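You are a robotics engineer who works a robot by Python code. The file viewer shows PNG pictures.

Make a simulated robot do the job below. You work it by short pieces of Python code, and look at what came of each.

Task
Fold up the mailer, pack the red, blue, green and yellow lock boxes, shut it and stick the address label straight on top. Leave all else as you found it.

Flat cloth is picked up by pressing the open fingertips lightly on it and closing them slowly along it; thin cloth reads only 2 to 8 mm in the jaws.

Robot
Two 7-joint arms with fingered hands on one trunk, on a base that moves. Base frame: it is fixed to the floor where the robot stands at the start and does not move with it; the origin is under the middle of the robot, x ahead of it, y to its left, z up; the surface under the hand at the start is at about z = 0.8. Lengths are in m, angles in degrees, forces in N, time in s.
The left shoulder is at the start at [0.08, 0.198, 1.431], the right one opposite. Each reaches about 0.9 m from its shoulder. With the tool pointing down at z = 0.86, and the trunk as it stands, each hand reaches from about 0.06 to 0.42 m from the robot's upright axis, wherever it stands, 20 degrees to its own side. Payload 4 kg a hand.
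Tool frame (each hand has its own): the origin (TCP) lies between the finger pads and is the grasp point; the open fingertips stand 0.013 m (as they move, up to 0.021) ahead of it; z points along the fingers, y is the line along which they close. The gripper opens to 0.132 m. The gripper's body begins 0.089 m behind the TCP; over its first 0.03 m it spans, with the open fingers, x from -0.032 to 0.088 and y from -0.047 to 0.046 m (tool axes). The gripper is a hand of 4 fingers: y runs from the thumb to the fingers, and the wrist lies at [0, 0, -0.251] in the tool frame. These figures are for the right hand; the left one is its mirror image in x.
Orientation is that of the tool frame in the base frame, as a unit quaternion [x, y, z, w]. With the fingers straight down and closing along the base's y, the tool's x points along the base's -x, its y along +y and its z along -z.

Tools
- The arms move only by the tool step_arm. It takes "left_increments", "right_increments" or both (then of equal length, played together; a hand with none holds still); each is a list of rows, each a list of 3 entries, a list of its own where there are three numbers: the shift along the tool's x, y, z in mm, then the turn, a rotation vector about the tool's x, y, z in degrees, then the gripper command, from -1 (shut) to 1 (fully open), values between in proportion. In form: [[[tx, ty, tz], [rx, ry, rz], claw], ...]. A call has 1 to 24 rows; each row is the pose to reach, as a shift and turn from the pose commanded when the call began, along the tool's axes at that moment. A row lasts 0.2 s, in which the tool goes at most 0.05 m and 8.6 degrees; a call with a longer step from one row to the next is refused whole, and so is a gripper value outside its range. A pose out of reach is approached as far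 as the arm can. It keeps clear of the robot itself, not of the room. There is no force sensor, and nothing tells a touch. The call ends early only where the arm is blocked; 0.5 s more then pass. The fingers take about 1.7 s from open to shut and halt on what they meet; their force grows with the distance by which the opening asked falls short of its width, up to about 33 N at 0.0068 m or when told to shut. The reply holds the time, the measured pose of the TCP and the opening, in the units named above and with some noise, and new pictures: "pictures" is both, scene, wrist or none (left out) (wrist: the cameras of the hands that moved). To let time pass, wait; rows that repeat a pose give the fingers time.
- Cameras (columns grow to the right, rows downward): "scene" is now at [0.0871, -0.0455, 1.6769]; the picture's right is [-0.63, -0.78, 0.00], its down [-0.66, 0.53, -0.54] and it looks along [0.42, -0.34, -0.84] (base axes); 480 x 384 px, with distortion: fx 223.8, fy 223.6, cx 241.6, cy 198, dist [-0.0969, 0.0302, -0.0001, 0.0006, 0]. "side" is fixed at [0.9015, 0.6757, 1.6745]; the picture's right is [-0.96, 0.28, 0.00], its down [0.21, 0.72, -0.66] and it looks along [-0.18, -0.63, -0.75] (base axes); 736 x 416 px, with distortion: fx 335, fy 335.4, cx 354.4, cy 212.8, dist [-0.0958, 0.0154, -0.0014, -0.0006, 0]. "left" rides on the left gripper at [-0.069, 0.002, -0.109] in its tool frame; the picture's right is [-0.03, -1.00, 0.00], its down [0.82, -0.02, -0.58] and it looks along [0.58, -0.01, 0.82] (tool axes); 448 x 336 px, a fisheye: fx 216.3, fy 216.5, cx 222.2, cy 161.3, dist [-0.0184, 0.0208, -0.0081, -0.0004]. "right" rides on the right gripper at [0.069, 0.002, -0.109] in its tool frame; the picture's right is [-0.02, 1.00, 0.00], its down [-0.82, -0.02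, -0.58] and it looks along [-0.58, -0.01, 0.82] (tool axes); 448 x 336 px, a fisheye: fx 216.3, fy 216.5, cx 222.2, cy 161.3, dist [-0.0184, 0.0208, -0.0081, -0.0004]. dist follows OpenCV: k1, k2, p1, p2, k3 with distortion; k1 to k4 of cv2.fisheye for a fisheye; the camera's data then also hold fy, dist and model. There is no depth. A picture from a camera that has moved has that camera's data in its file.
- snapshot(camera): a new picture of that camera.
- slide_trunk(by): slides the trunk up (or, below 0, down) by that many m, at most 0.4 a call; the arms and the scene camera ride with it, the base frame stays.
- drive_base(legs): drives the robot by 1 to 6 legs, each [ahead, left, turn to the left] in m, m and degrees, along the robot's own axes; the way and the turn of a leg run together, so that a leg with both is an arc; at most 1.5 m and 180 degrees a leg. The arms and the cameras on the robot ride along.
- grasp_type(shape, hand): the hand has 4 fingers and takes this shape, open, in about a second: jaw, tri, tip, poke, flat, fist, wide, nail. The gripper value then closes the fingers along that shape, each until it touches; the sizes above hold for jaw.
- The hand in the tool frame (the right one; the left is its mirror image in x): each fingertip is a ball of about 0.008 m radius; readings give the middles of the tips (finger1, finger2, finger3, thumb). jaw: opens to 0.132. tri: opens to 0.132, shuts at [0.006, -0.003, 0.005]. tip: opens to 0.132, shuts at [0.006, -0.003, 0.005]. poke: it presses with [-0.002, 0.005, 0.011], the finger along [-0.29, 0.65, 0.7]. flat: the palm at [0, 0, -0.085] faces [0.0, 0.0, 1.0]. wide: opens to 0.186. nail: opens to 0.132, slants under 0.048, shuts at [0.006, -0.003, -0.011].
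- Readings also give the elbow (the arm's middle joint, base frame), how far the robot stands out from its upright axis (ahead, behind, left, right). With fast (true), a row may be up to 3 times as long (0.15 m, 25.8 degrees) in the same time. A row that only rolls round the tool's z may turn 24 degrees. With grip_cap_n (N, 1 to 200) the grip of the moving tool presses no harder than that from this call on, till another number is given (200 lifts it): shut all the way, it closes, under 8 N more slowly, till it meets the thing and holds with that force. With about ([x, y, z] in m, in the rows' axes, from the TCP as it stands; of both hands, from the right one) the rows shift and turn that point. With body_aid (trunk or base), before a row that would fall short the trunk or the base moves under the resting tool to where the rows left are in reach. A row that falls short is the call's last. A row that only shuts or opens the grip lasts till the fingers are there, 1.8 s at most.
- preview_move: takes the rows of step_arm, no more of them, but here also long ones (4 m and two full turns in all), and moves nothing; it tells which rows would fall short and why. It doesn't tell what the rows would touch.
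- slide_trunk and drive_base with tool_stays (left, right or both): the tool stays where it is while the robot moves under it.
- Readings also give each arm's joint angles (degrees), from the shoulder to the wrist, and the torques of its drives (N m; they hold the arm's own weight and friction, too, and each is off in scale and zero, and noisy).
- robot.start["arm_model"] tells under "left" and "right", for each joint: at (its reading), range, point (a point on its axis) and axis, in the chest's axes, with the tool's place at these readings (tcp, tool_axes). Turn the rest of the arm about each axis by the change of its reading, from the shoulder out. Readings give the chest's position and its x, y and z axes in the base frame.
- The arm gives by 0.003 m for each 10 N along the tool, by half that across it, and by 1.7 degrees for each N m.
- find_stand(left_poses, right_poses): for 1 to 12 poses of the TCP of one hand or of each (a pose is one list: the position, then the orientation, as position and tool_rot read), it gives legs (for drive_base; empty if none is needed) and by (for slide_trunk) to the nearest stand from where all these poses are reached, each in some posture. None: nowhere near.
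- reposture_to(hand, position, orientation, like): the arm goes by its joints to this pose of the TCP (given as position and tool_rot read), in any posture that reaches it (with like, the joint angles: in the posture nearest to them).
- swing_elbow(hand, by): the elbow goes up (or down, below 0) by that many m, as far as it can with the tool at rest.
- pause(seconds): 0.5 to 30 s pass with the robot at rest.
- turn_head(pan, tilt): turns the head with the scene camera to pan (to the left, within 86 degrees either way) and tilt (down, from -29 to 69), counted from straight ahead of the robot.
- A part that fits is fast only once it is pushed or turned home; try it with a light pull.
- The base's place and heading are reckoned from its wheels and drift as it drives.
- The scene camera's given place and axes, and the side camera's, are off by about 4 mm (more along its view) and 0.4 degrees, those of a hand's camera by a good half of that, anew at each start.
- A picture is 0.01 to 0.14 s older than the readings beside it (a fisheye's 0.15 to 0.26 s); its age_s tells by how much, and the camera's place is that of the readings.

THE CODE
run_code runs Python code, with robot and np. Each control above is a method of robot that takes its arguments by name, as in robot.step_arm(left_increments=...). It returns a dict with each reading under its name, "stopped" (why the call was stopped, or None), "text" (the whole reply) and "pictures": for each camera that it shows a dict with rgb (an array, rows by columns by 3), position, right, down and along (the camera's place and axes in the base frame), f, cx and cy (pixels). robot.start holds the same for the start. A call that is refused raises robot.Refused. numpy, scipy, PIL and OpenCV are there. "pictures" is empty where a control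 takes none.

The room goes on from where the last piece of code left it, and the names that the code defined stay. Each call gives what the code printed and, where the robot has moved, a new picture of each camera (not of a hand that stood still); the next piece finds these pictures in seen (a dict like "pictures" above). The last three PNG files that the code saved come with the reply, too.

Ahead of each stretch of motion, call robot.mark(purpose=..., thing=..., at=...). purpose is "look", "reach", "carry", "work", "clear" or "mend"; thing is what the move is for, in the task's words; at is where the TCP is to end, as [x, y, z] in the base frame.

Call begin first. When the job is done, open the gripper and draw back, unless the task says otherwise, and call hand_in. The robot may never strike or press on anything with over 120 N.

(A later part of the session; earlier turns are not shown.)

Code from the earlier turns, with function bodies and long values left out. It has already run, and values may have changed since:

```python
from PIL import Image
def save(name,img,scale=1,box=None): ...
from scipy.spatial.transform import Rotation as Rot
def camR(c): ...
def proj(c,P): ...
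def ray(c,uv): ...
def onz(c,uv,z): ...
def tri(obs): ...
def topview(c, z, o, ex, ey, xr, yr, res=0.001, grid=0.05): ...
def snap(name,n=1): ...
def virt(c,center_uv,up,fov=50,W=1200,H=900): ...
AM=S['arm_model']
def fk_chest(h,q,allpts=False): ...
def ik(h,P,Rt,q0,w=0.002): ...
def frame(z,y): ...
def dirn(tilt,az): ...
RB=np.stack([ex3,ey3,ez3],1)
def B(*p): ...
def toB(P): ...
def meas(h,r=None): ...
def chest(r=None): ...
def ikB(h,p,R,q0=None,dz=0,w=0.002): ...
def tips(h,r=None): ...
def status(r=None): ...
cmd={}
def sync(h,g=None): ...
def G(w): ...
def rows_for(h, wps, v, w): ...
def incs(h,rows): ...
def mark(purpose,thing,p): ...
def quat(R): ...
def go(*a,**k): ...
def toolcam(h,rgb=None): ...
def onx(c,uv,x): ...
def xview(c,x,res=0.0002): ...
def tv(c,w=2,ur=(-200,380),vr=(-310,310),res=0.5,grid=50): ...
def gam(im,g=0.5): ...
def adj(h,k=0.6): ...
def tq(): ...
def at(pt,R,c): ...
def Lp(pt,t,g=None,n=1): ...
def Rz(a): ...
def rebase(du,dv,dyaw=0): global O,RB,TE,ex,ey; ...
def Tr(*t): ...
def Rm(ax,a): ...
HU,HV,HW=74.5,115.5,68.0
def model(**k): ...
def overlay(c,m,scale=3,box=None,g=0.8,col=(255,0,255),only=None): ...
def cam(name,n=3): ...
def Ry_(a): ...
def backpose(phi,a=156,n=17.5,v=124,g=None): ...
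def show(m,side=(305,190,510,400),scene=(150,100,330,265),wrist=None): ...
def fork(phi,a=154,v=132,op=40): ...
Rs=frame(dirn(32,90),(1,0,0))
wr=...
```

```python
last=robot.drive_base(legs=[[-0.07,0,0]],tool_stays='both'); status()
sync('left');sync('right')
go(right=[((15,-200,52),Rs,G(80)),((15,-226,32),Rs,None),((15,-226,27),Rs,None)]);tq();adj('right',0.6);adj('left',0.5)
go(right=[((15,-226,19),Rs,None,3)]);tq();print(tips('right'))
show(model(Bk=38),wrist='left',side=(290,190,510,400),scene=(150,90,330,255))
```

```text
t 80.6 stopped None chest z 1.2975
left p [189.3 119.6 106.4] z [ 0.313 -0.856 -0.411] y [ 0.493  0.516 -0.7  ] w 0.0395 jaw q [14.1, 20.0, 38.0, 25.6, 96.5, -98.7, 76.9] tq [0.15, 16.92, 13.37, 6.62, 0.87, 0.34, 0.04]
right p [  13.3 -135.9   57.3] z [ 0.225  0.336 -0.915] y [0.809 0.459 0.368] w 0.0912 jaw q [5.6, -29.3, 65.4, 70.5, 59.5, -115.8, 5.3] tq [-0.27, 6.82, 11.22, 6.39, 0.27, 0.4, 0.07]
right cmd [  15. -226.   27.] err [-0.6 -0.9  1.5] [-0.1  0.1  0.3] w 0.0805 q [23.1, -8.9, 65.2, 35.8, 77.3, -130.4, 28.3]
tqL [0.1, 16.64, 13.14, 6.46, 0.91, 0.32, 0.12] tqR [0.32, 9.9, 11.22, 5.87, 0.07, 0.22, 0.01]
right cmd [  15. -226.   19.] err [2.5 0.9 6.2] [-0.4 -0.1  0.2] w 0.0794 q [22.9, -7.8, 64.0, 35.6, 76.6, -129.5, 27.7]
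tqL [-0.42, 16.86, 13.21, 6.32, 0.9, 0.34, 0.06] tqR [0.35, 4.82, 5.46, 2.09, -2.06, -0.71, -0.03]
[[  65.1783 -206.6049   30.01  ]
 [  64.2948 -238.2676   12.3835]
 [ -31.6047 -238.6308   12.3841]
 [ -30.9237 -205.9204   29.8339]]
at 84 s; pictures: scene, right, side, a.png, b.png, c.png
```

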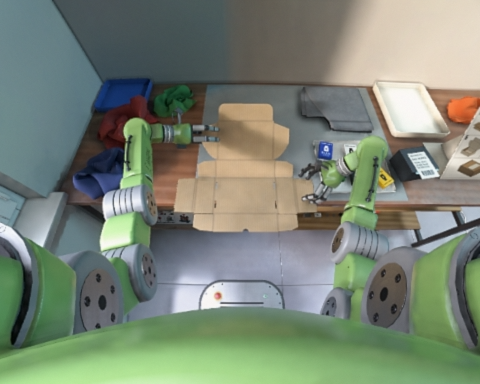

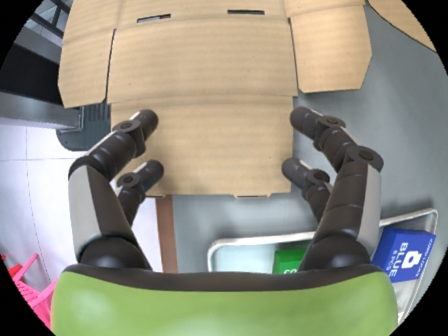

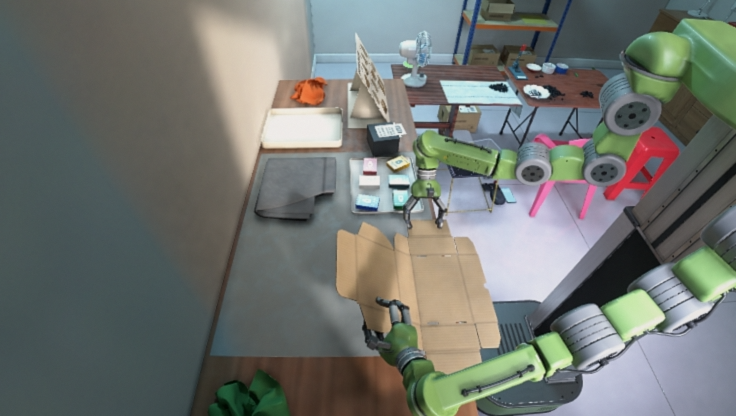

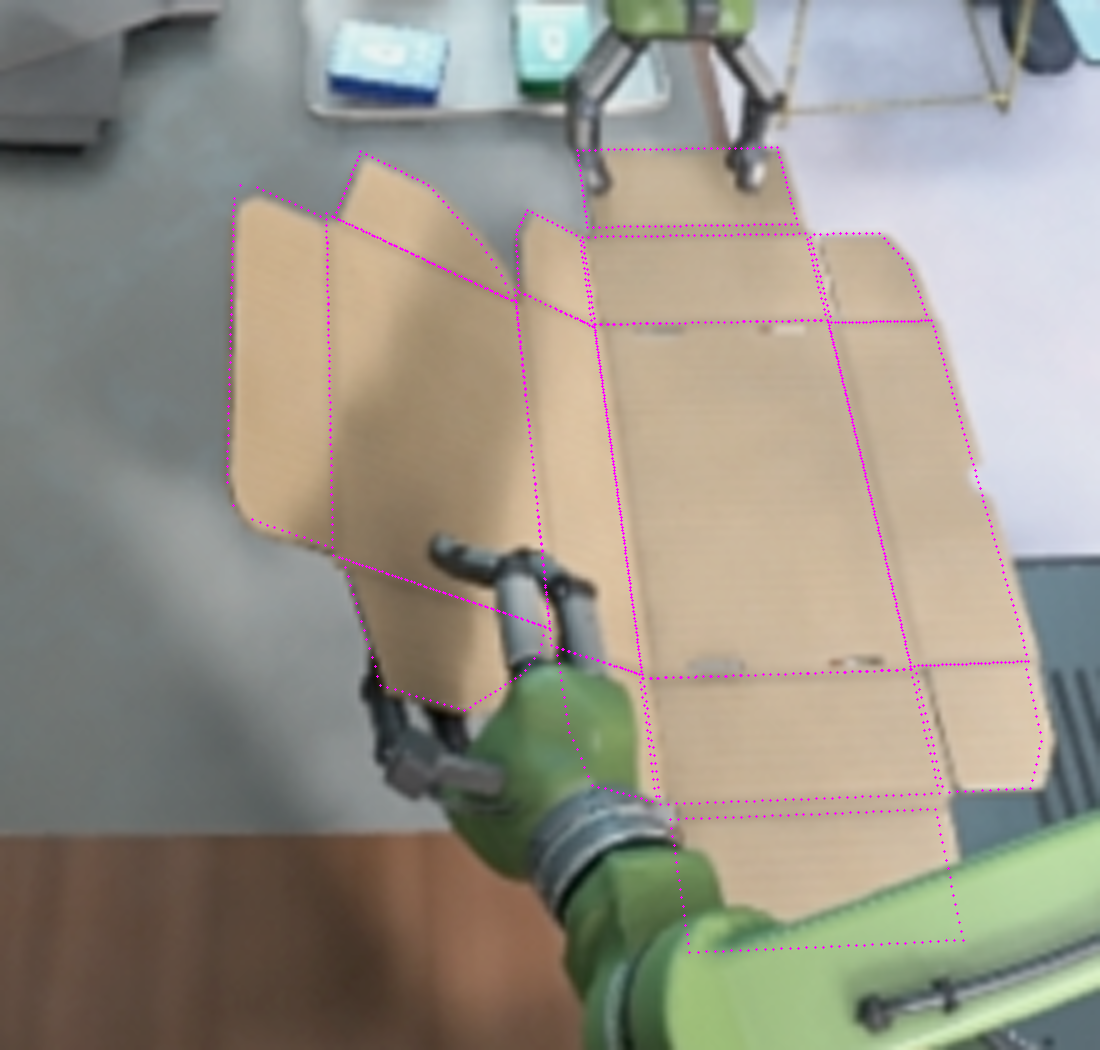

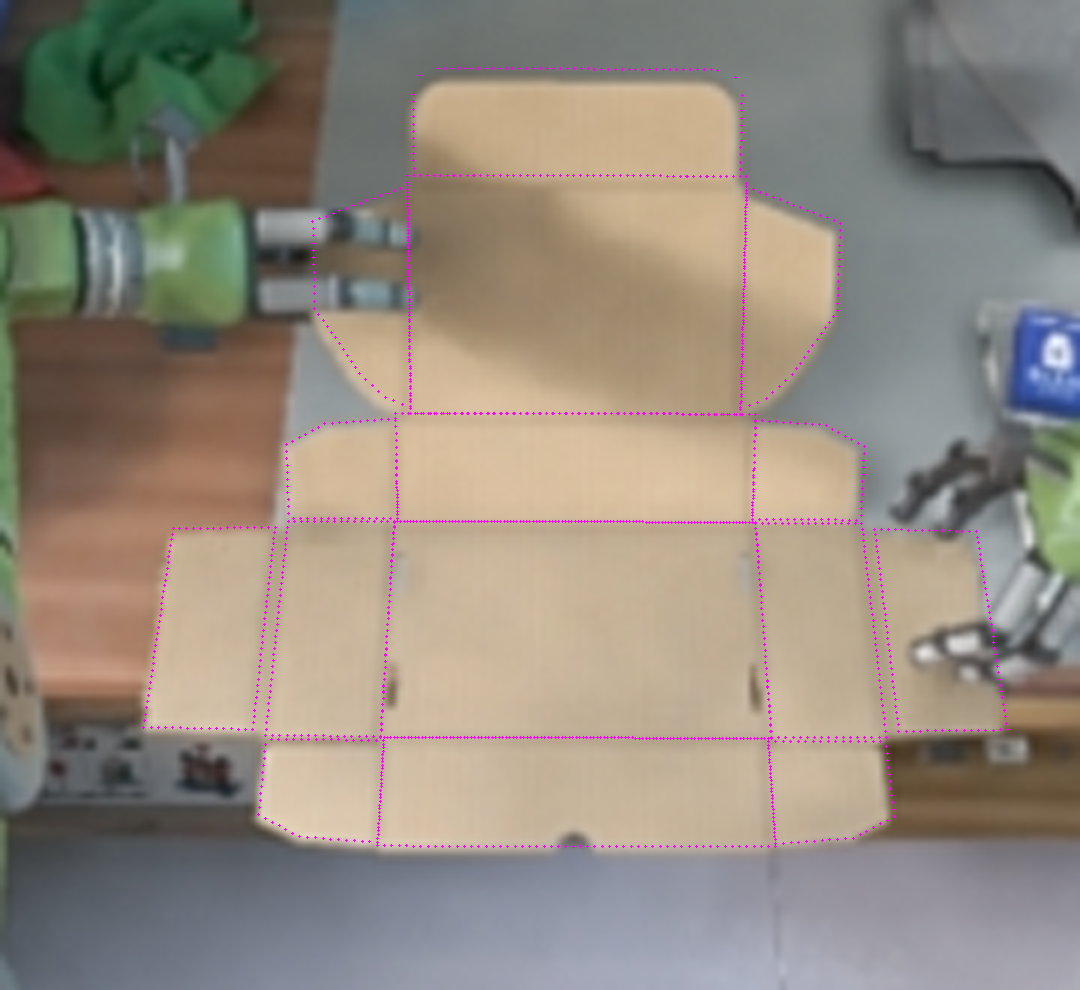

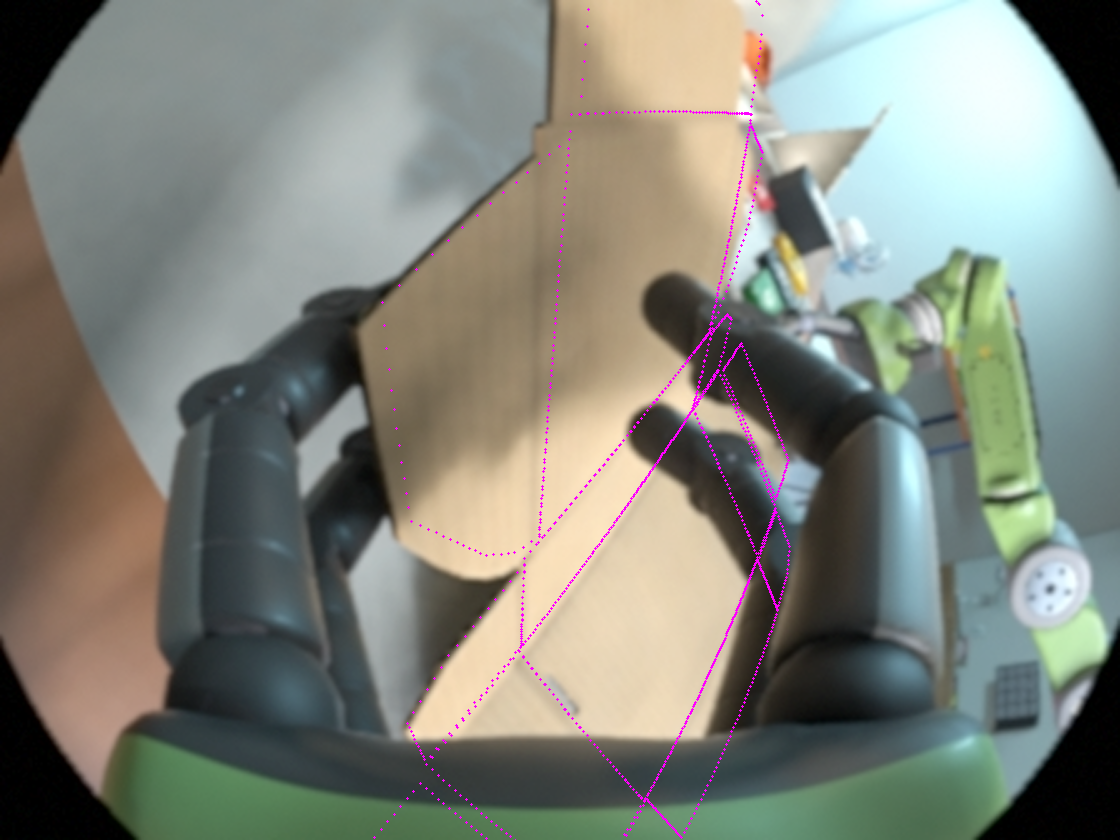

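```python
for phi in (60,90,130,165): print(phi,fork(phi)[0],ikB('left',*fork(phi)[:2]))
wl=[fork(p) for p in np.linspace(42,163,21)]
go(left=wl,preview=True,w=8.5)
```

```text
60 [134.7794 126.8898 142.7864] (array([  16.1733,   12.7632,   45.0975,   33.7162,  105.2174, -117.1633,   63.2573]), np.float64(2.7134277957222785e-05), np.float64(4.870960287159884e-06))
90 [ 56.     136.5677 157.5337] (array([  18.9498,    2.7524,   54.665 ,   37.8925,  121.1635, -141.2771,   52.0016]), np.float64(7.014255213644172e-05), np.float64(1.0614021708212432e-05))
130 [-39.6135 144.007  112.8103] (array([  23.9222,  -18.3019,   57.2112,   57.4317,  126.8475, -151.9146,   21.3254]), np.float64(0.002104835869671443), np.float64(0.0002683178114445696))
165 [-79.9248 148.9935  29.2246] (array([  26.9633,  -14.3934,   33.7509,   70.1152,  120.3975, -149.7105,  -25.5421]), np.float64(6.924699903301081e-05), np.float64(4.517327599964265e-05))
21 rows; every row is in reach
left fingertips at the last pose, as now bent (base frame): [[0.479, 0.438, 0.861], [0.513, 0.434, 0.85], [0.502, 0.463, 0.804], [0.468, 0.467, 0.814]]
at 84 s; pictures: scene, side
```

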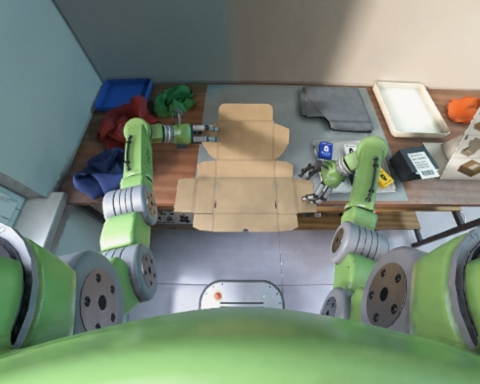

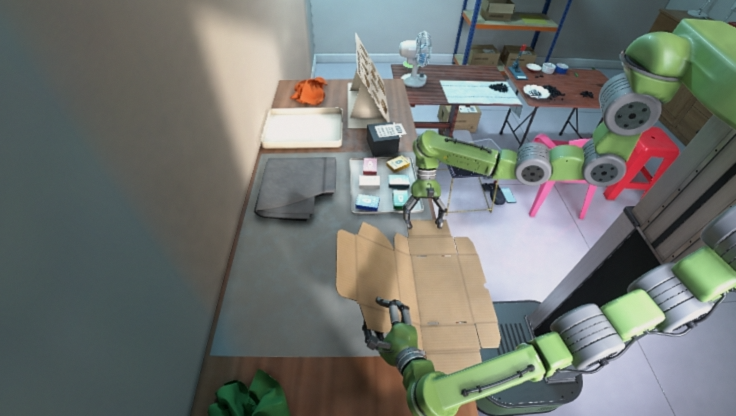

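```python
def opn(phi): return float(np.interp(phi,[90,140],[40,14]))
mark('work','crease the mailer back wall',fork(165,op=14)[0])
go(left=[fork(p,op=opn(p)) for p in np.linspace(42,165,21)],w=8.5);tq();print(tips('left'))
show(model(Bk=162),wrist='left',side=(380,190,560,400),scene=(150,120,330,290))
```

```text
left cmd [-76.1 143.2  40.2] err [2.9 1.9 7.8] [-1.1 -1.9  1.2] w 0.0189 q [27.2, -17.2, 38.4, 69.5, 121.0, -147.7, -26.5]
tqL [-0.49, 1.44, 3.45, 2.26, -3.03, -2.73, 0.65] tqR [-0.41, 5.31, 5.54, 2.12, -1.38, -0.35, -0.42]
[[-89.864  141.4837  55.8371]
 [-52.5538 144.3065  53.2893]
 [-57.898  149.4762  38.0521]
 [-94.2828 145.356   40.1305]]
at 91 s; pictures: scene, left, side, a.png, b.png, c.png
```

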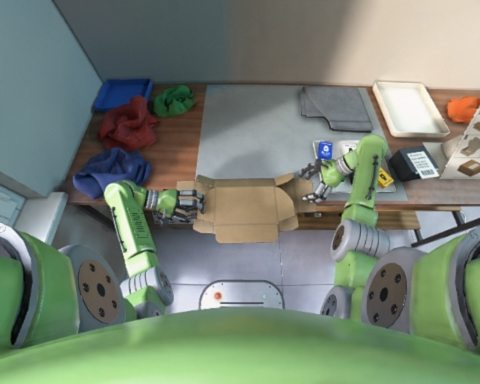

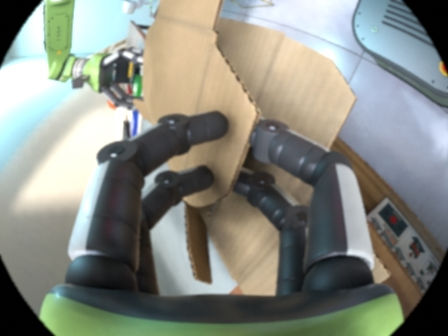

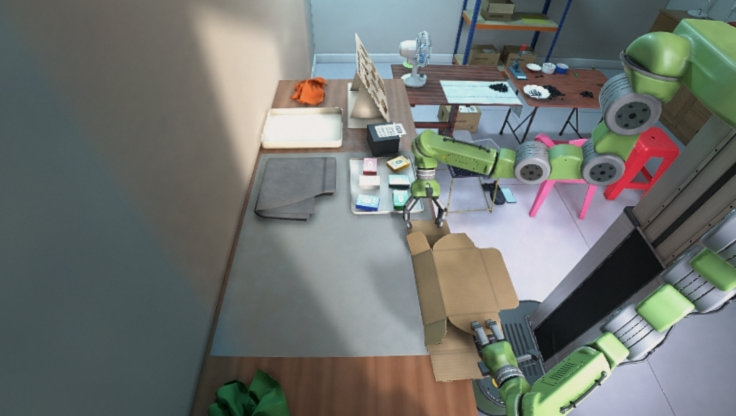

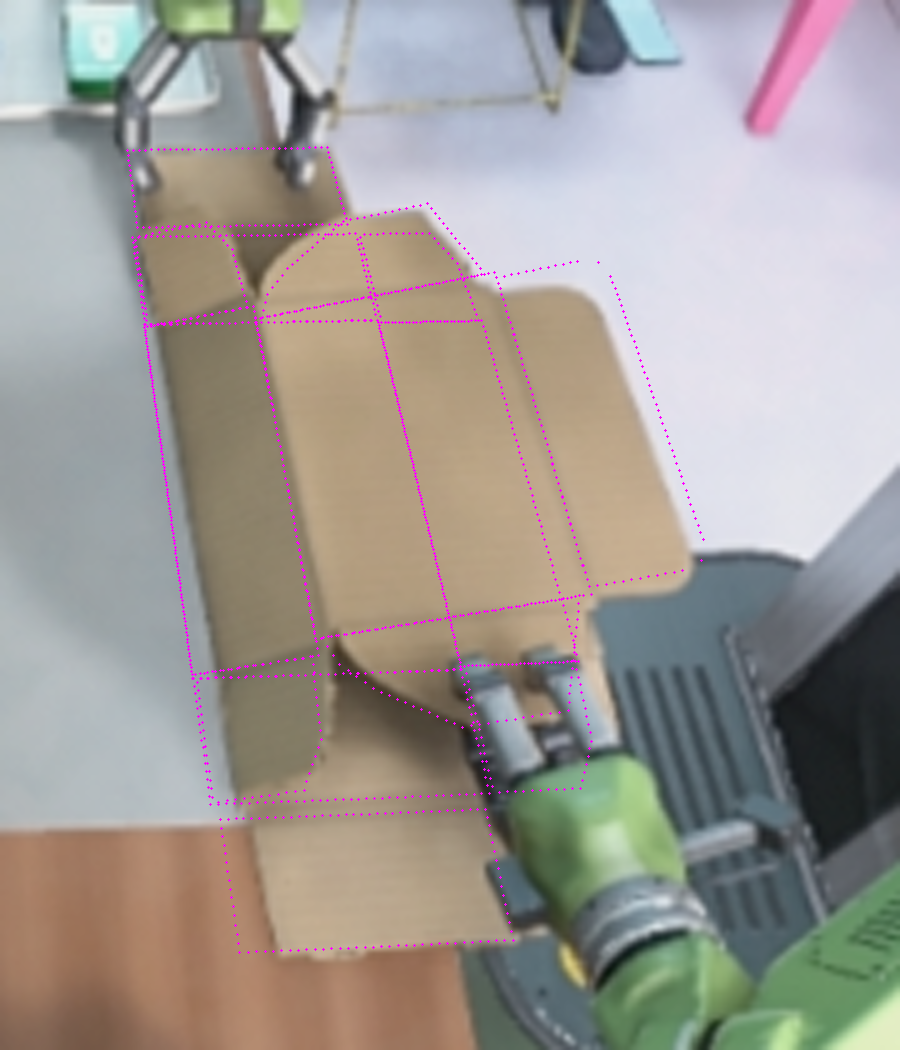

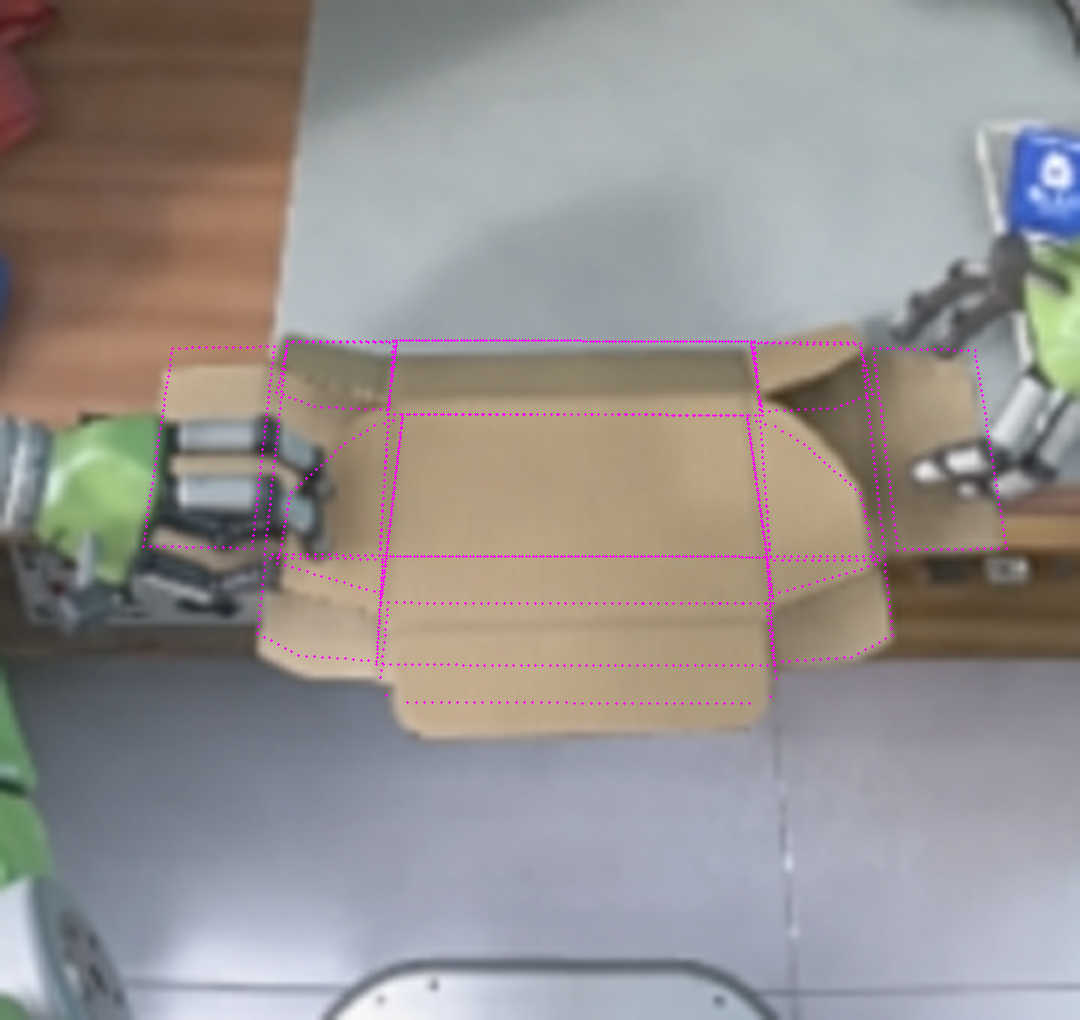

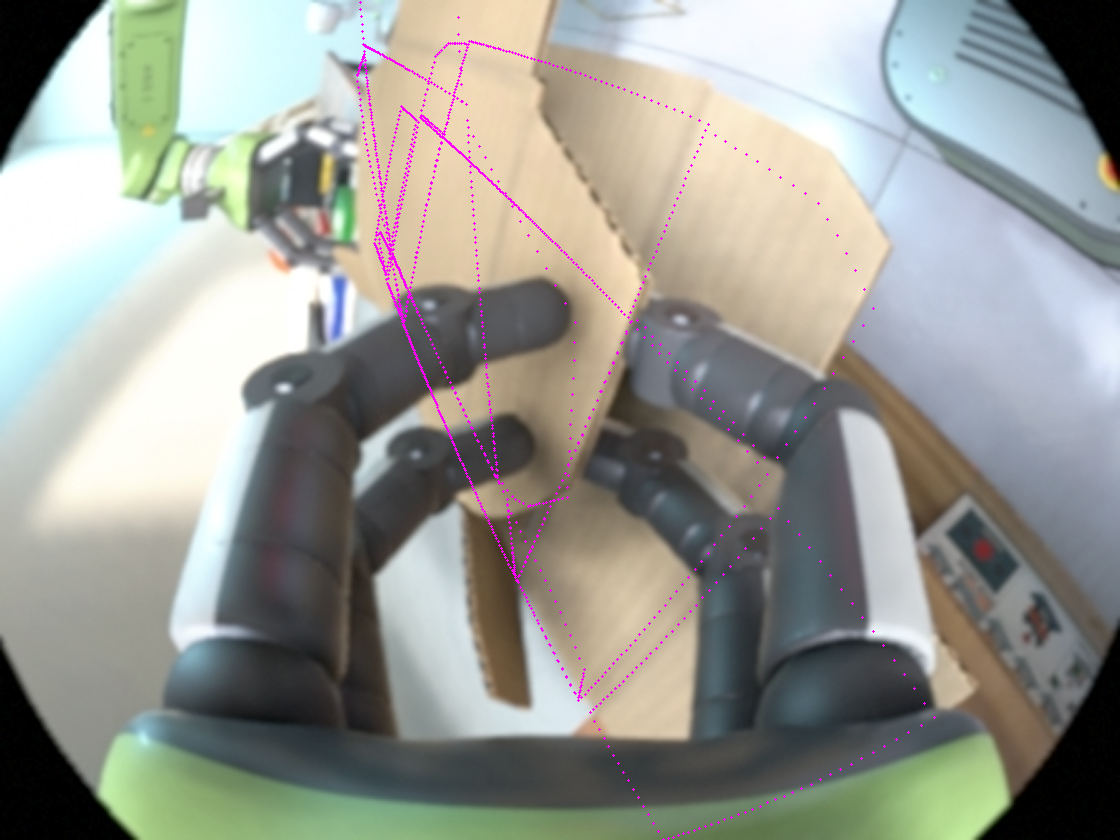

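```python
print(last['left_fingertips'])
m=model(Bk=125,lid=55,u=-8,yaw=2.3,v=0)
Image.fromarray(overlay(cam('side'),m,5,(380,190,560,400))).save('a.png')
Image.fromarray(overlay(cam('right'),m,2.5)).save('b.png')
Image.fromarray(overlay(cam('left'),m,2.5)).save('c.png')
```

```text
[[-0.0183, 0.0038, -0.0009], [0.0186, 0.0105, -0.001], [0.0177, -0.0063, 0.0011], [-0.0184, -0.0126, 0.0026]]
at 91 s; pictures: a.png, b.png, c.png
```

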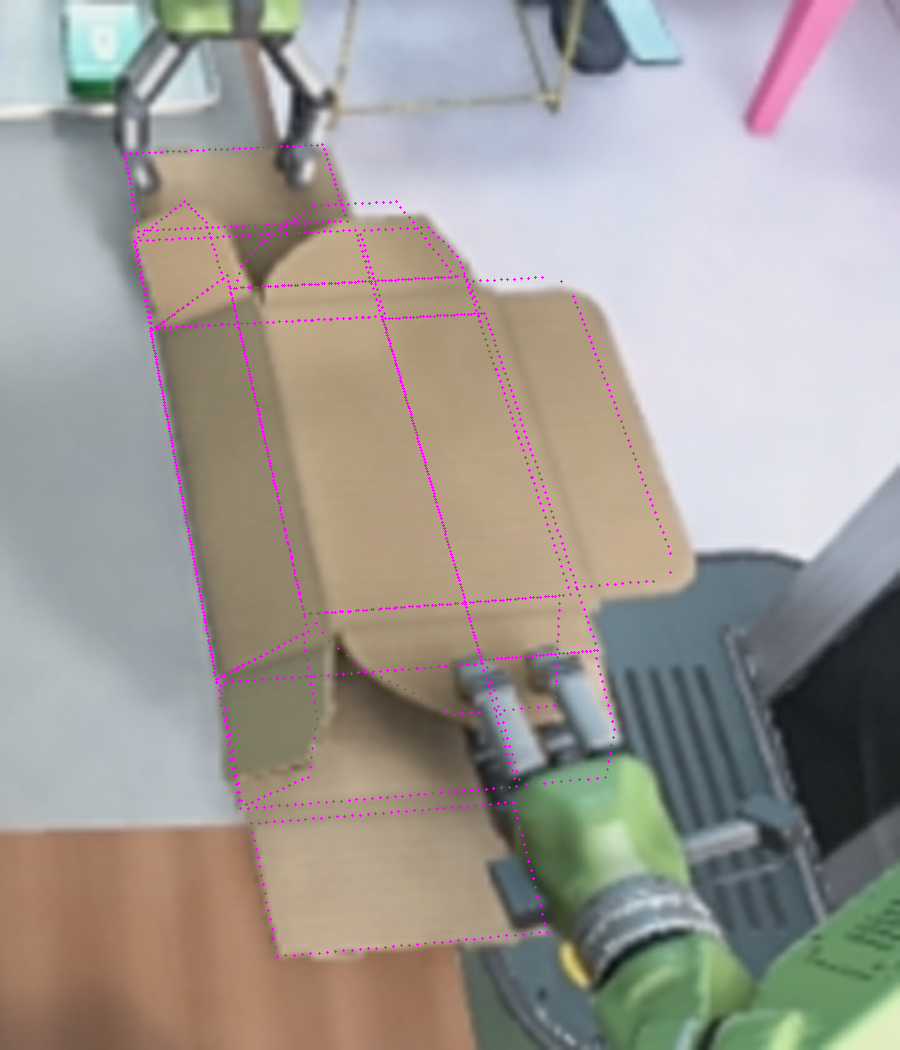

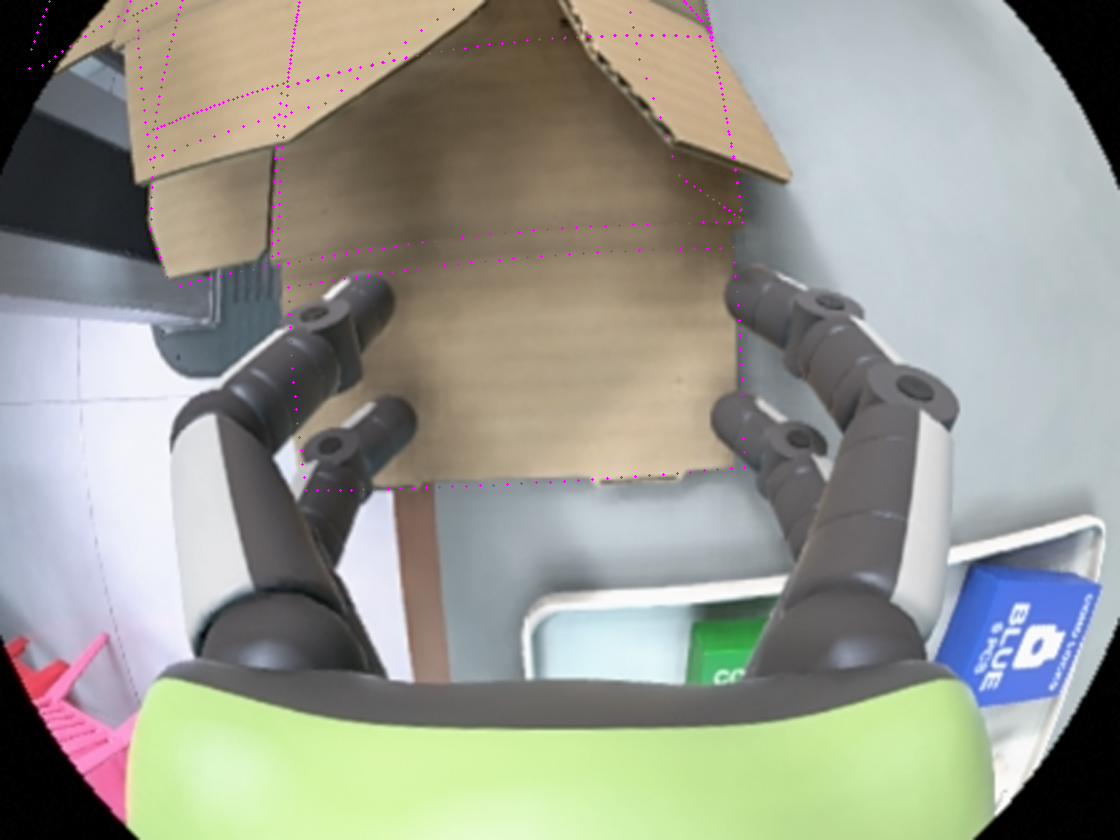

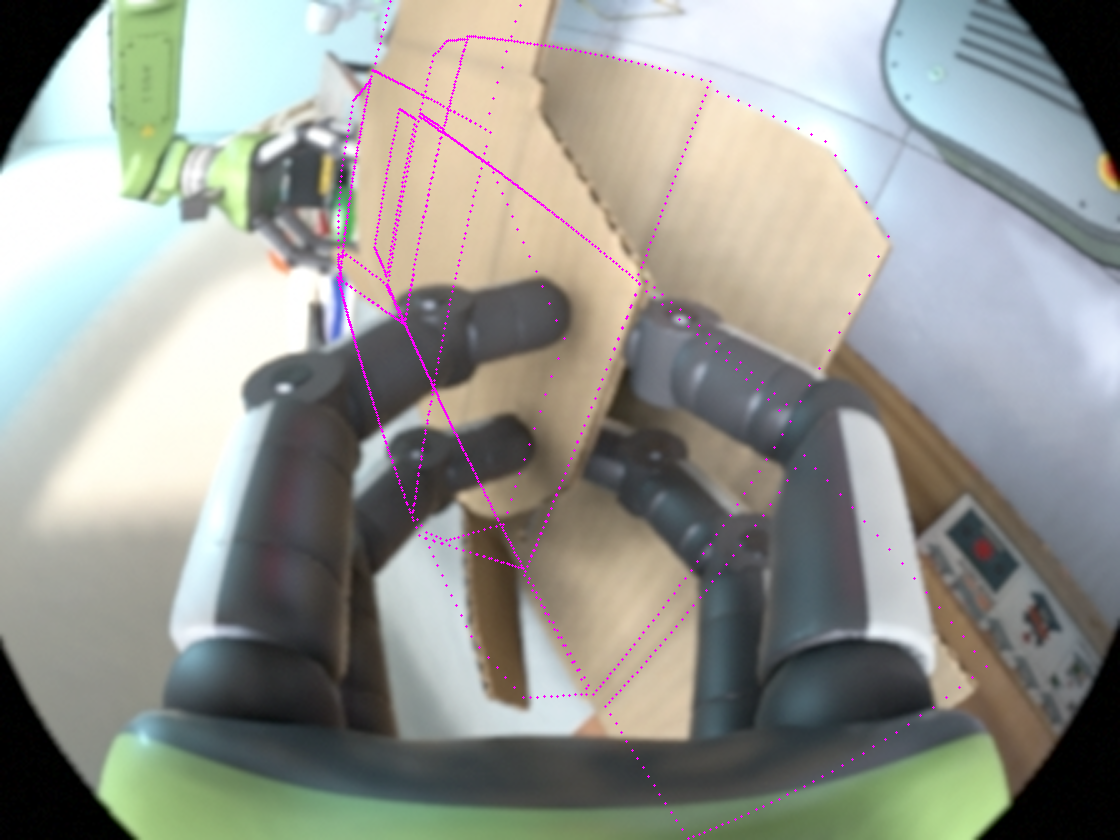

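```python
def jac(h,q):
    m=AM[h]; R=np.eye(3); t=np.zeros(3); ax=[];pt=[]
    for i in range(7):
        p=np.array(m['point'][i]); a=np.array(m['axis'][i]); a=a/np.linalg.norm(a)
        pt.append(R@p+t); ax.append(R@a)
        Ri=Rot.from_rotvec(a*np.radians(q[i]-m['at'][i])).as_matrix(); t=t+R@(p-Ri@p); R=R@Ri
    P=R@np.array(m['tcp'])+t
    return np.array(ax),np.array(pt),P
free={'left':[([-33.7,14.5,14.6,83.8,119.5,148.4,-116.8],[-0.01,13.43,11.11,6.47,-0.03,-0.09,0.08]),([4.9,27.0,37.6,33.2,54.0,-121.9,128.4],[-0.22,17.15,13.99,7.09,0.22,0.11,0.08]),([3.4,27.9,37.2,27.8,49.7,-114.4,125.3],[-0.24,17.68,13.84,7.02,0.19,0.09,0.09]),([27.7,4.0,43.2,36.7,94.4,-102.9,117.7],[-0.26,13.2,12.62,6.52,0.87,0.3,0.09]),([0.3,11.9,39.0,49.1,49.7,-134.4,49.4],[0.23,14.43,13.32,6.82,0.0,-0.14,0.1]),([3.0,-24.8,58.3,71.3,55.7,-143.0,53.0],[0.12,6.33,10.46,5.94,-0.15,-0.12,0.06]),([25.9,-1.1,54.3,26.9,93.3,-98.8,113.2],[-0.06,12.17,13.22,6.6,0.88,0.25,0.07]),([16.8,-0.4,50.0,33.6,100.6,-96.8,96.9],[-0.51,12.55,12.78,6.68,0.95,0.4,0.09]),([14.1,20.0,38.0,25.6,96.5,-98.7,76.9],[0.15,16.92,13.37,6.62,0.87,0.34,0.04]),([22.9,-15.1,49.7,51.1,125.8,-113.0,56.0],[0.28,8.91,11.98,6.66,0.96,0.46,0.09]),([25.8,-21.5,49.0,57.0,134.5,-121.2,42.2],[0.19,7.21,11.2,6.51,1.01,0.44,0.15])],
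'right':[([35.4,-41.5,55.9,96.2,56.4,-143.2,-69.0],[-0.5,2.89,9.09,6.36,-0.12,-0.01,0.09]),([-46.8,-31.2,39.8,99.2,7.8,-101.4,-13.8],[-0.82,3.92,9.11,6.54,-0.45,0.02,0.08]),([-27.4,-12.0,50.6,65.7,47.5,-130.6,-14.1],[-0.12,9.39,11.31,6.22,-0.01,-0.11,0.06]),([5.8,5.7,52.5,38.5,46.0,-128.7,39.9],[-0.59,12.47,12.64,5.98,-0.07,-0.13,0.11]),([-48.6,-40.5,45.2,94.8,-10.7,-82.8,-14.2],[0.1,2.21,8.68,6.85,-0.65,0.25,0.04]),([7.0,-45.0,67.0,84.8,60.3,-116.6,4.6],[-0.21,3.04,10.14,6.72,0.23,0.43,0.05]),([5.6,-29.3,65.4,70.5,59.5,-115.8,5.3],[-0.27,6.82,11.22,6.39,0.27,0.4,0.07]),([23.1,-8.9,65.2,35.8,77.3,-130.4,28.3],[0.32,9.9,11.22,5.87,0.07,0.22,0.01]),([-23.9,-3.4,46.3,60.2,46.6,-129.0,-18.2],[-0.32,10.2,12.13,6.71,-0.12,-0.03,0.09])]}
def greg(h,q):
    ax,pt,P=jac(h,q); nodes=[(pt[2],2),(pt[3],3),(pt[4],4),(pt[5],5),(P,7)]
    A=np.zeros((7,len(nodes)))
    for k,(c,n) in enumerate(nodes):
        for i in range(n): A[i,k]=ax[i]@np.cross(c-pt[i],[0,0,9.81])
    return np.c_[A,np.eye(7)]
GP={}
for h in free:
    W=np.array([1,1,1,1.5,4,4,4.])
    A=np.vstack([greg(h,q)*W[:,None] for q,t in free[h]]);b=np.concatenate([np.array(t)*W for q,t in free[h]])
    GP[h]=np.linalg.lstsq(A,b,rcond=None)[0]; print(h,GP[h],((A@GP[h]-b).reshape(-1,7)/W).std(0))
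def force(h,q=None,t=None):
    q=last[h+'_joint angles'] if q is None else q; t=last[h+'_joint torques'] if t is None else t
    d=-(np.array(t)-greg(h,q)@GP[h]); ax,pt,P=jac(h,q); W=np.array([1,.7,.7,1.2,4,4,4.])
    J=np.array([np.cross(a,P-p) for a,p in zip(ax,pt)])
    A=np.c_[J,ax]*W[:,None]; A=np.vstack([A,np.c_[np.zeros((3,3)),np.eye(3)*1.5]])
    x=np.linalg.lstsq(A,np.r_[d*W,0,0,0],rcond=None)[0]; M=RB.T@chest()[1]
    return (M@x[:3]).round(1),(M@x[3:]).round(2)
def tq(): print('F left',*force('left'),' F right',*force('right'))
tq()
print('at 12deg',force('left',[14.7,10.2,47.1,22.5,92.3,-96.6,112.6],[-0.25,16.44,14.37,7.45,1.41,0.53,0.12]))
print('at 90',force('left',[26.7,-23.2,49.4,57.6,136.3,-123.1,38.6],[-0.64,6.93,10.03,5.8,0.91,0.14,0.19]))
print('nail',force('left',[1.8,34.1,26.0,24.2,49.8,-102.7,118.6],[-2.88,16.01,11.1,4.83,1.16,0.44,0.11]))
```

```text
left [ 1.9158  3.2584 -2.3902  2.8941  0.4259 -0.0155 -1.3471 -0.872  -0.8928 -0.0441 -0.049   0.0855] [0.2376 0.344  0.397  0.2472 0.0411 0.0376 0.0261]
right [  1.4334 -13.0215  13.109    3.4157   0.3766  -0.2922 -18.8724 -18.2667 -18.2156  -0.1195   0.0016   0.0667] [0.3305 0.2538 0.2723 0.1762 0.1008 0.0841 0.0287]
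F left [ 6.1 -1.1 14.8] [-0.22 -0.53  0.07]  F right [-3.   0.6 16.9] [-0.12  0.21 -0.37]
at 12deg (array([-0.9,  0.4, -2.4]), array([-0.04, -0.07,  0.05]))
at 90 (array([0.9, 0.7, 0.7]), array([ 0.13, -0.02,  0.21]))
nail (array([0. , 5.2, 5. ]), array([ 0.03, -0.04, -0.02]))
at 91 s; pictures: none, as the robot has not moved
```

```python
mark('work','ease the mailer back wall to its rest angle',fork(56)[0])
def fk2(p,op): 
    P_,R,g=fork(p,op=op); return (P_+[-8,-2,0],R,g)
go(left=[fk2(160,20)+(2,),fk2(153,34)+(2,)]+[fk2(p,44) for p in np.linspace(146,62,13)],w=8.5);tq();print(tips('left'))
show(model(Bk=62,u=-8,yaw=2.3),wrist='left',side=(330,190,550,400),scene=(150,90,330,255))
```

```text
left cmd [120.  124.9 145.6] err [-0.5  2.   1.4] [-0.1 -0.1  0.1] w 0.0439 q [16.8, 7.8, 51.4, 33.4, 106.9, -119.6, 63.0]
F left [-0.5  0.3  0.4] [-0.02  0.03 -0.04]  F right [-3.8 -0.  16.4] [-0.13  0.38 -0.25]
[[155.3518 126.7449 149.5098]
 [138.8486 136.6106 119.0605]
 [ 85.5255 118.1447 140.3376]
 [102.8152 107.1698 172.5872]]
at 95 s; pictures: scene, left, side, a.png, b.png, c.png
```

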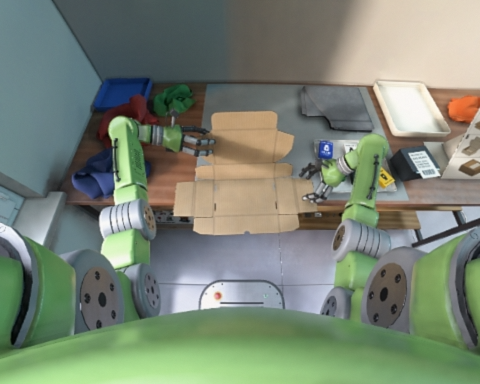

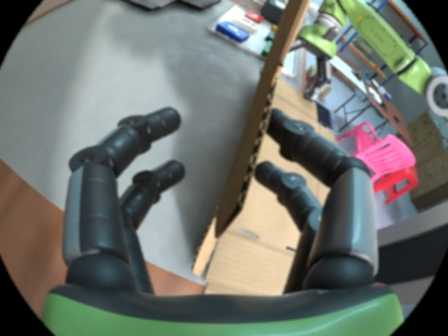

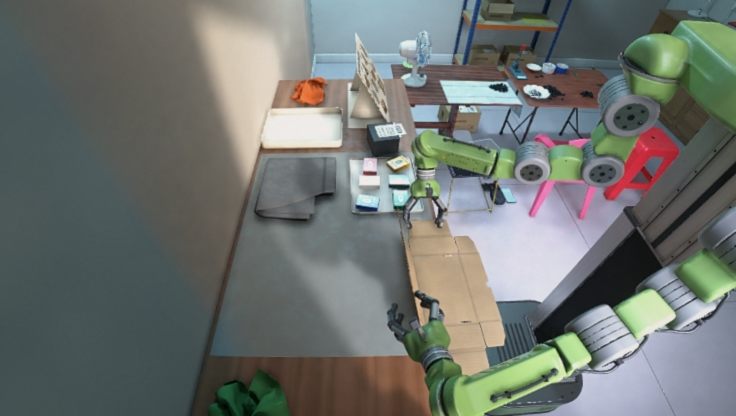

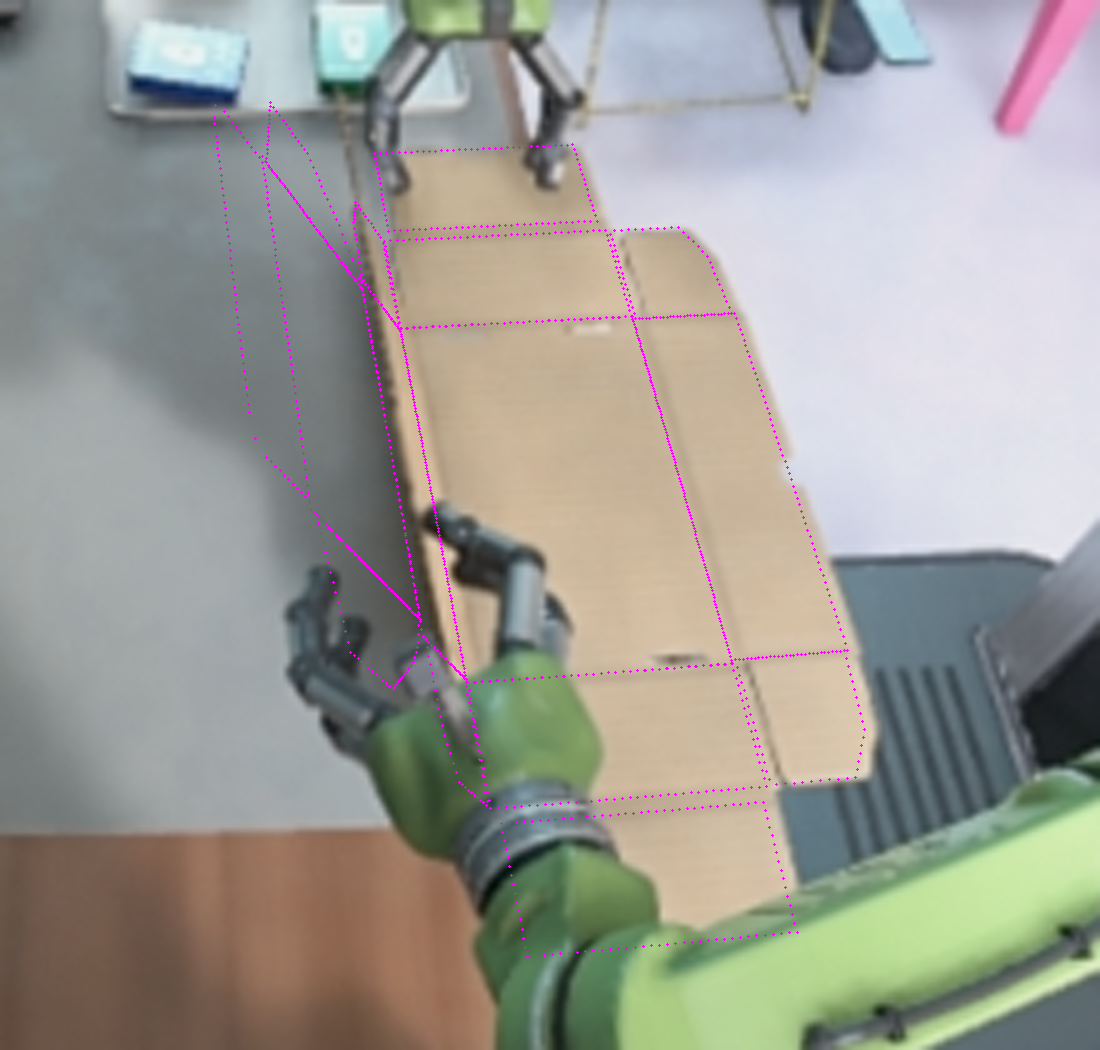

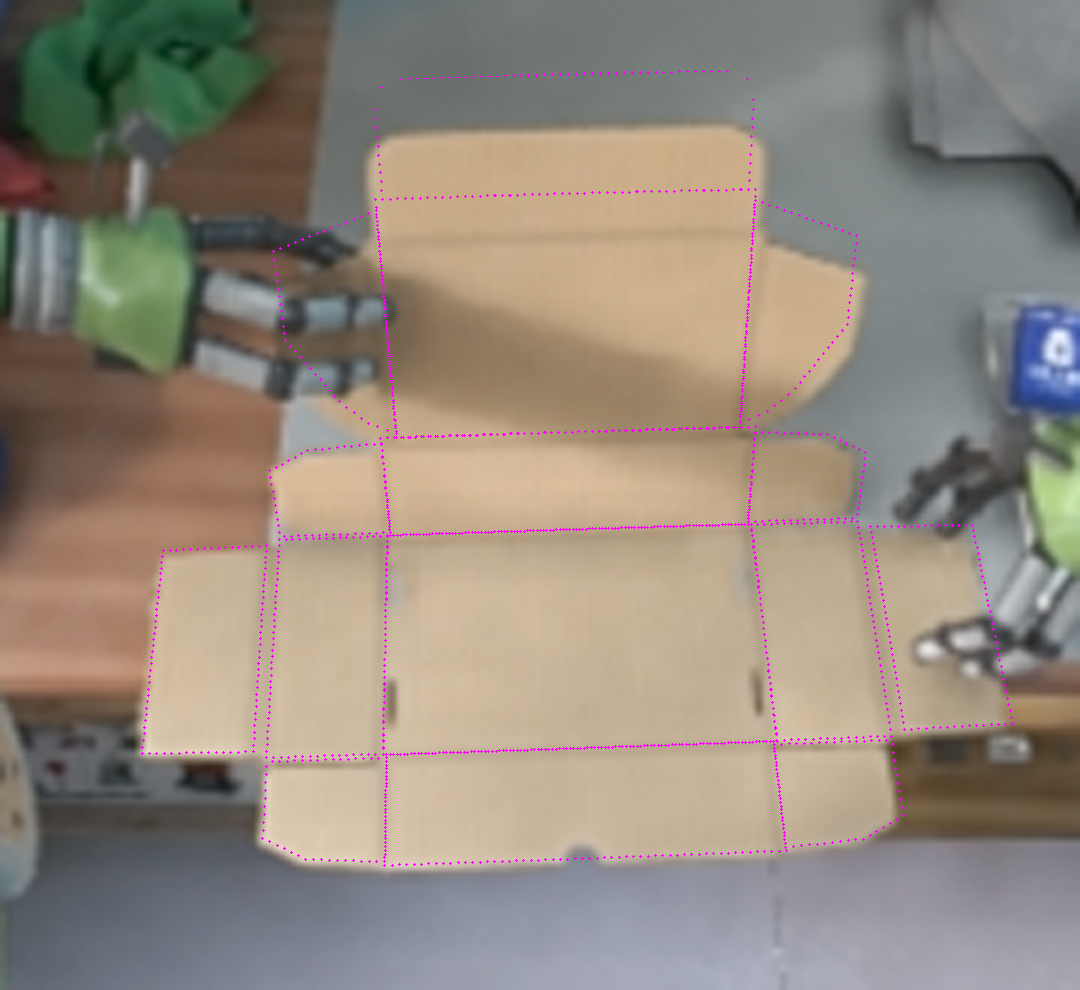

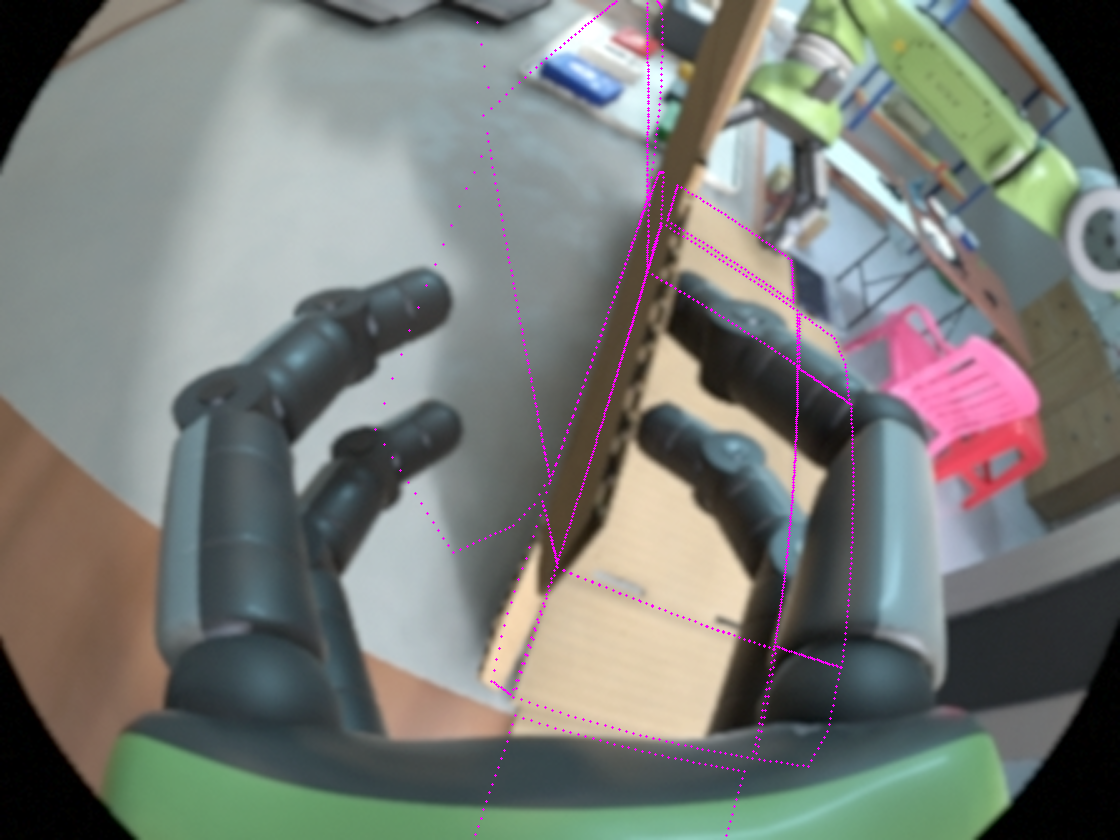

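```python
tcl=toolcam('left');tcr=toolcam('right')
def f(tc,x,pts,s): return onx(tc,(np.array(pts,float)+0.5)/s-0.5,x).round(1).tolist()
print(132,f(tcl,-0.027,[(262,386),(203,492)],3))
print(80,f(tcr,0.027,[(830,301),(913,388)],2.5),f(tcr,-0.009,[(798,438)],2.5),f(tcr,0.027,[(315,315)],2.5))
print(44,f(tcl,-0.027,[(330,303),(222,392),(750,318)],2.5),f(tcl,0.009,[(360,442),(735,450)],2.5))
print(0,f(tcl,-0.027,[(518,352),(368,452),(750,372)],3),f(tcl,0.009,[(538,525)],3))
print('pinch',f(tcl,-0.027,[(430,303),(285,385),(680,320)],2.5),f(tcl,0.009,[(418,455),(655,455),(748,545)],2.5))
```

```text
132 [[-27.0, 70.0, -21.7], [-27.0, 61.6, -52.6]]
80 [[27.0, 59.1, -12.8], [27.0, 60.3, -45.8]] [[-9.0, 59.4, -13.9]] [[27.0, -48.0, -15.4]]
44 [[-27.0, 45.8, -14.9], [-27.0, 53.4, -47.3], [-27.0, -38.0, -17.9]] [[9.0, 45.6, -15.0], [9.0, -43.6, -14.8]]
0 [[-27.0, 25.0, -11.0], [-27.0, 39.3, -42.6], [-27.0, -13.0, -17.3]] [[9.0, 24.3, -12.1]]
pinch [[-27.0, 24.3, -15.7], [-27.0, 42.2, -45.1], [-27.0, -23.1, -20.6]] [[9.0, 30.3, -18.7], [9.0, -23.5, -16.8], [9.0, -38.9, -44.2]]
at 95 s; pictures: none, as the robot has not moved
```

```python
rebase(-9.5,1,2.3); TE=-26
from matplotlib.path import Path as MPath
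def hand_spheres(h,p,R,op,shape='jaw'):
    k=[0,44,80,132]
    I=lambda a: float(np.interp(op,k,a))
    J=np.array([(op/2+8,5),(I([24.5,45,58,70]),I([-12,-14,-15,-19])),(I([39,53,59,61]),I([-43,-47,-47,-51])),(30,-88)])
    if shape=='nail': J[:3]=[(op/2+8,-10.7),(op/2+27.5,-23.5),(op/4+53,-54)]
    if shape=='wide': J[:3]=[(101,-13),(90,-34),(68,-60)]
    rad=[8,9,10.5,13]; out=[];nm=[]
    for sx in (1,-1):
        for sy in (1,-1):
            for i in range(3):
                for s in np.linspace(0,1,6,endpoint=False):
                    y,z=J[i]+(J[i+1]-J[i])*s; out.append((18*sx,sy*y,z,rad[i]+(rad[i+1]-rad[i])*s)); nm.append('f%+d%+d_%d'%(sx,sy,i))
    for z in (-104,-125,-145):
        for x in (-16,0,16):
            for y in (-31,-15,0,15,31): out.append((x,y*(1 if z>-130 else 0.8),z,16)); nm.append('body')
    for z,r in ((-175,40),(-205,45),(-251,55)): out.append((0,0,z,r)); nm.append('wrist')
    s=1 if h=='right' else -1
    out+= [(s*70,0,-112,20),(s*48,0,-120,10),(-s*45,0,-135,14)]; nm+=['cam','cam','stub']
    A=np.array(out,float); return np.array(p)+A[:,:3]@R.T,A[:,3],nm
def pdist(poly,C):
    o_=poly[0]; e1=poly[1]-o_; e1/=np.linalg.norm(e1); n=np.cross(e1,poly[2]-o_); n/=np.linalg.norm(n); e2=np.cross(n,e1)
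    Q=(poly-o_)@np.array([e1,e2]).T; X=(C-o_)@np.array([e1,e2]).T; h=(C-o_)@n
    ins=MPath(Q).contains_points(X); d=np.full(len(C),1e9)
    for a,b in zip(Q,np.roll(Q,-1,0)):
        t=np.clip((X-a)@(b-a)/((b-a)@(b-a)),0,1); d=np.minimum(d,np.linalg.norm(X-a-t[:,None]*(b-a),axis=1))
    d[ins]=0; return np.hypot(d,h)-1.2
def clear(h,p,R,op,m,skip=(),shape='jaw',thr=12):
    C,r,nm=hand_spheres(h,p,R,op,shape); res={}
    for n,poly in m.items():
        if n in skip: continue
        d=pdist(poly,C)-r; i=d.argmin()
        if d[i]<thr: res[n]=(round(float(d[i])),nm[i])
    d=np.where(C[:,0]>TE,C[:,2],np.hypot(np.maximum(C[:,2],0),TE-C[:,0]))-r; i=d.argmin()
    if d[i]<thr: res['table']=(round(float(d[i])),nm[i])
    return res
def opof(g): return (g+1)*66
def simpush(h,wps,st,key,panels,rest,start=None,shape='jaw',every=3,amax=175):
    saved=list(cmd[h])
    if start is not None: cmd[h]=[np.array(start[0],float),start[1],start[2]]
    rows=rows_for(h,wps,4,2); cmd[h]=saved; a=rest
    for i,(p,R,g) in enumerate(rows):
        C,r,nm=hand_spheres(h,p,R,opof(g),shape)
        def pen(a_):
            m=model(**{**st,key:a_}); d=np.min([pdist(m[n],C) for n in panels],0)-r; return d.min(),nm[d.argmin()]
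        while a>rest and pen(a-1)[0]>0: a-=1
        while a<amax and pen(a)[0]<0: a+=1
        if i%every==0 or i==len(rows)-1:
            d,n=pen(a); print(p.round(0),key,a,n if d<2 else '-',clear(h,p,R,opof(g),model(**{**st,key:a}),panels,shape))
Re=frame(dirn(50,-90),(1,0,0))
ear_path=[((95,158,34),Re,-1),((70,150,38),None,None),((50,128,42),None,None),((44,100,45),None,None),((52,80,45),None,None)]
for phi in (64,80):
    print(phi); simpush('left',ear_path,dict(Bk=phi,lid=15),'eBL',['eBL'],0,start=((135,165,34),Re,-1))
```

```text
Traceback (most recent call last):
  File "code48", line 3, in <module>
    from matplotlib.path import Path as MPath
ModuleNotFoundError: No module named 'matplotlib'
at 95 s; pictures: none, as the robot has not moved
```

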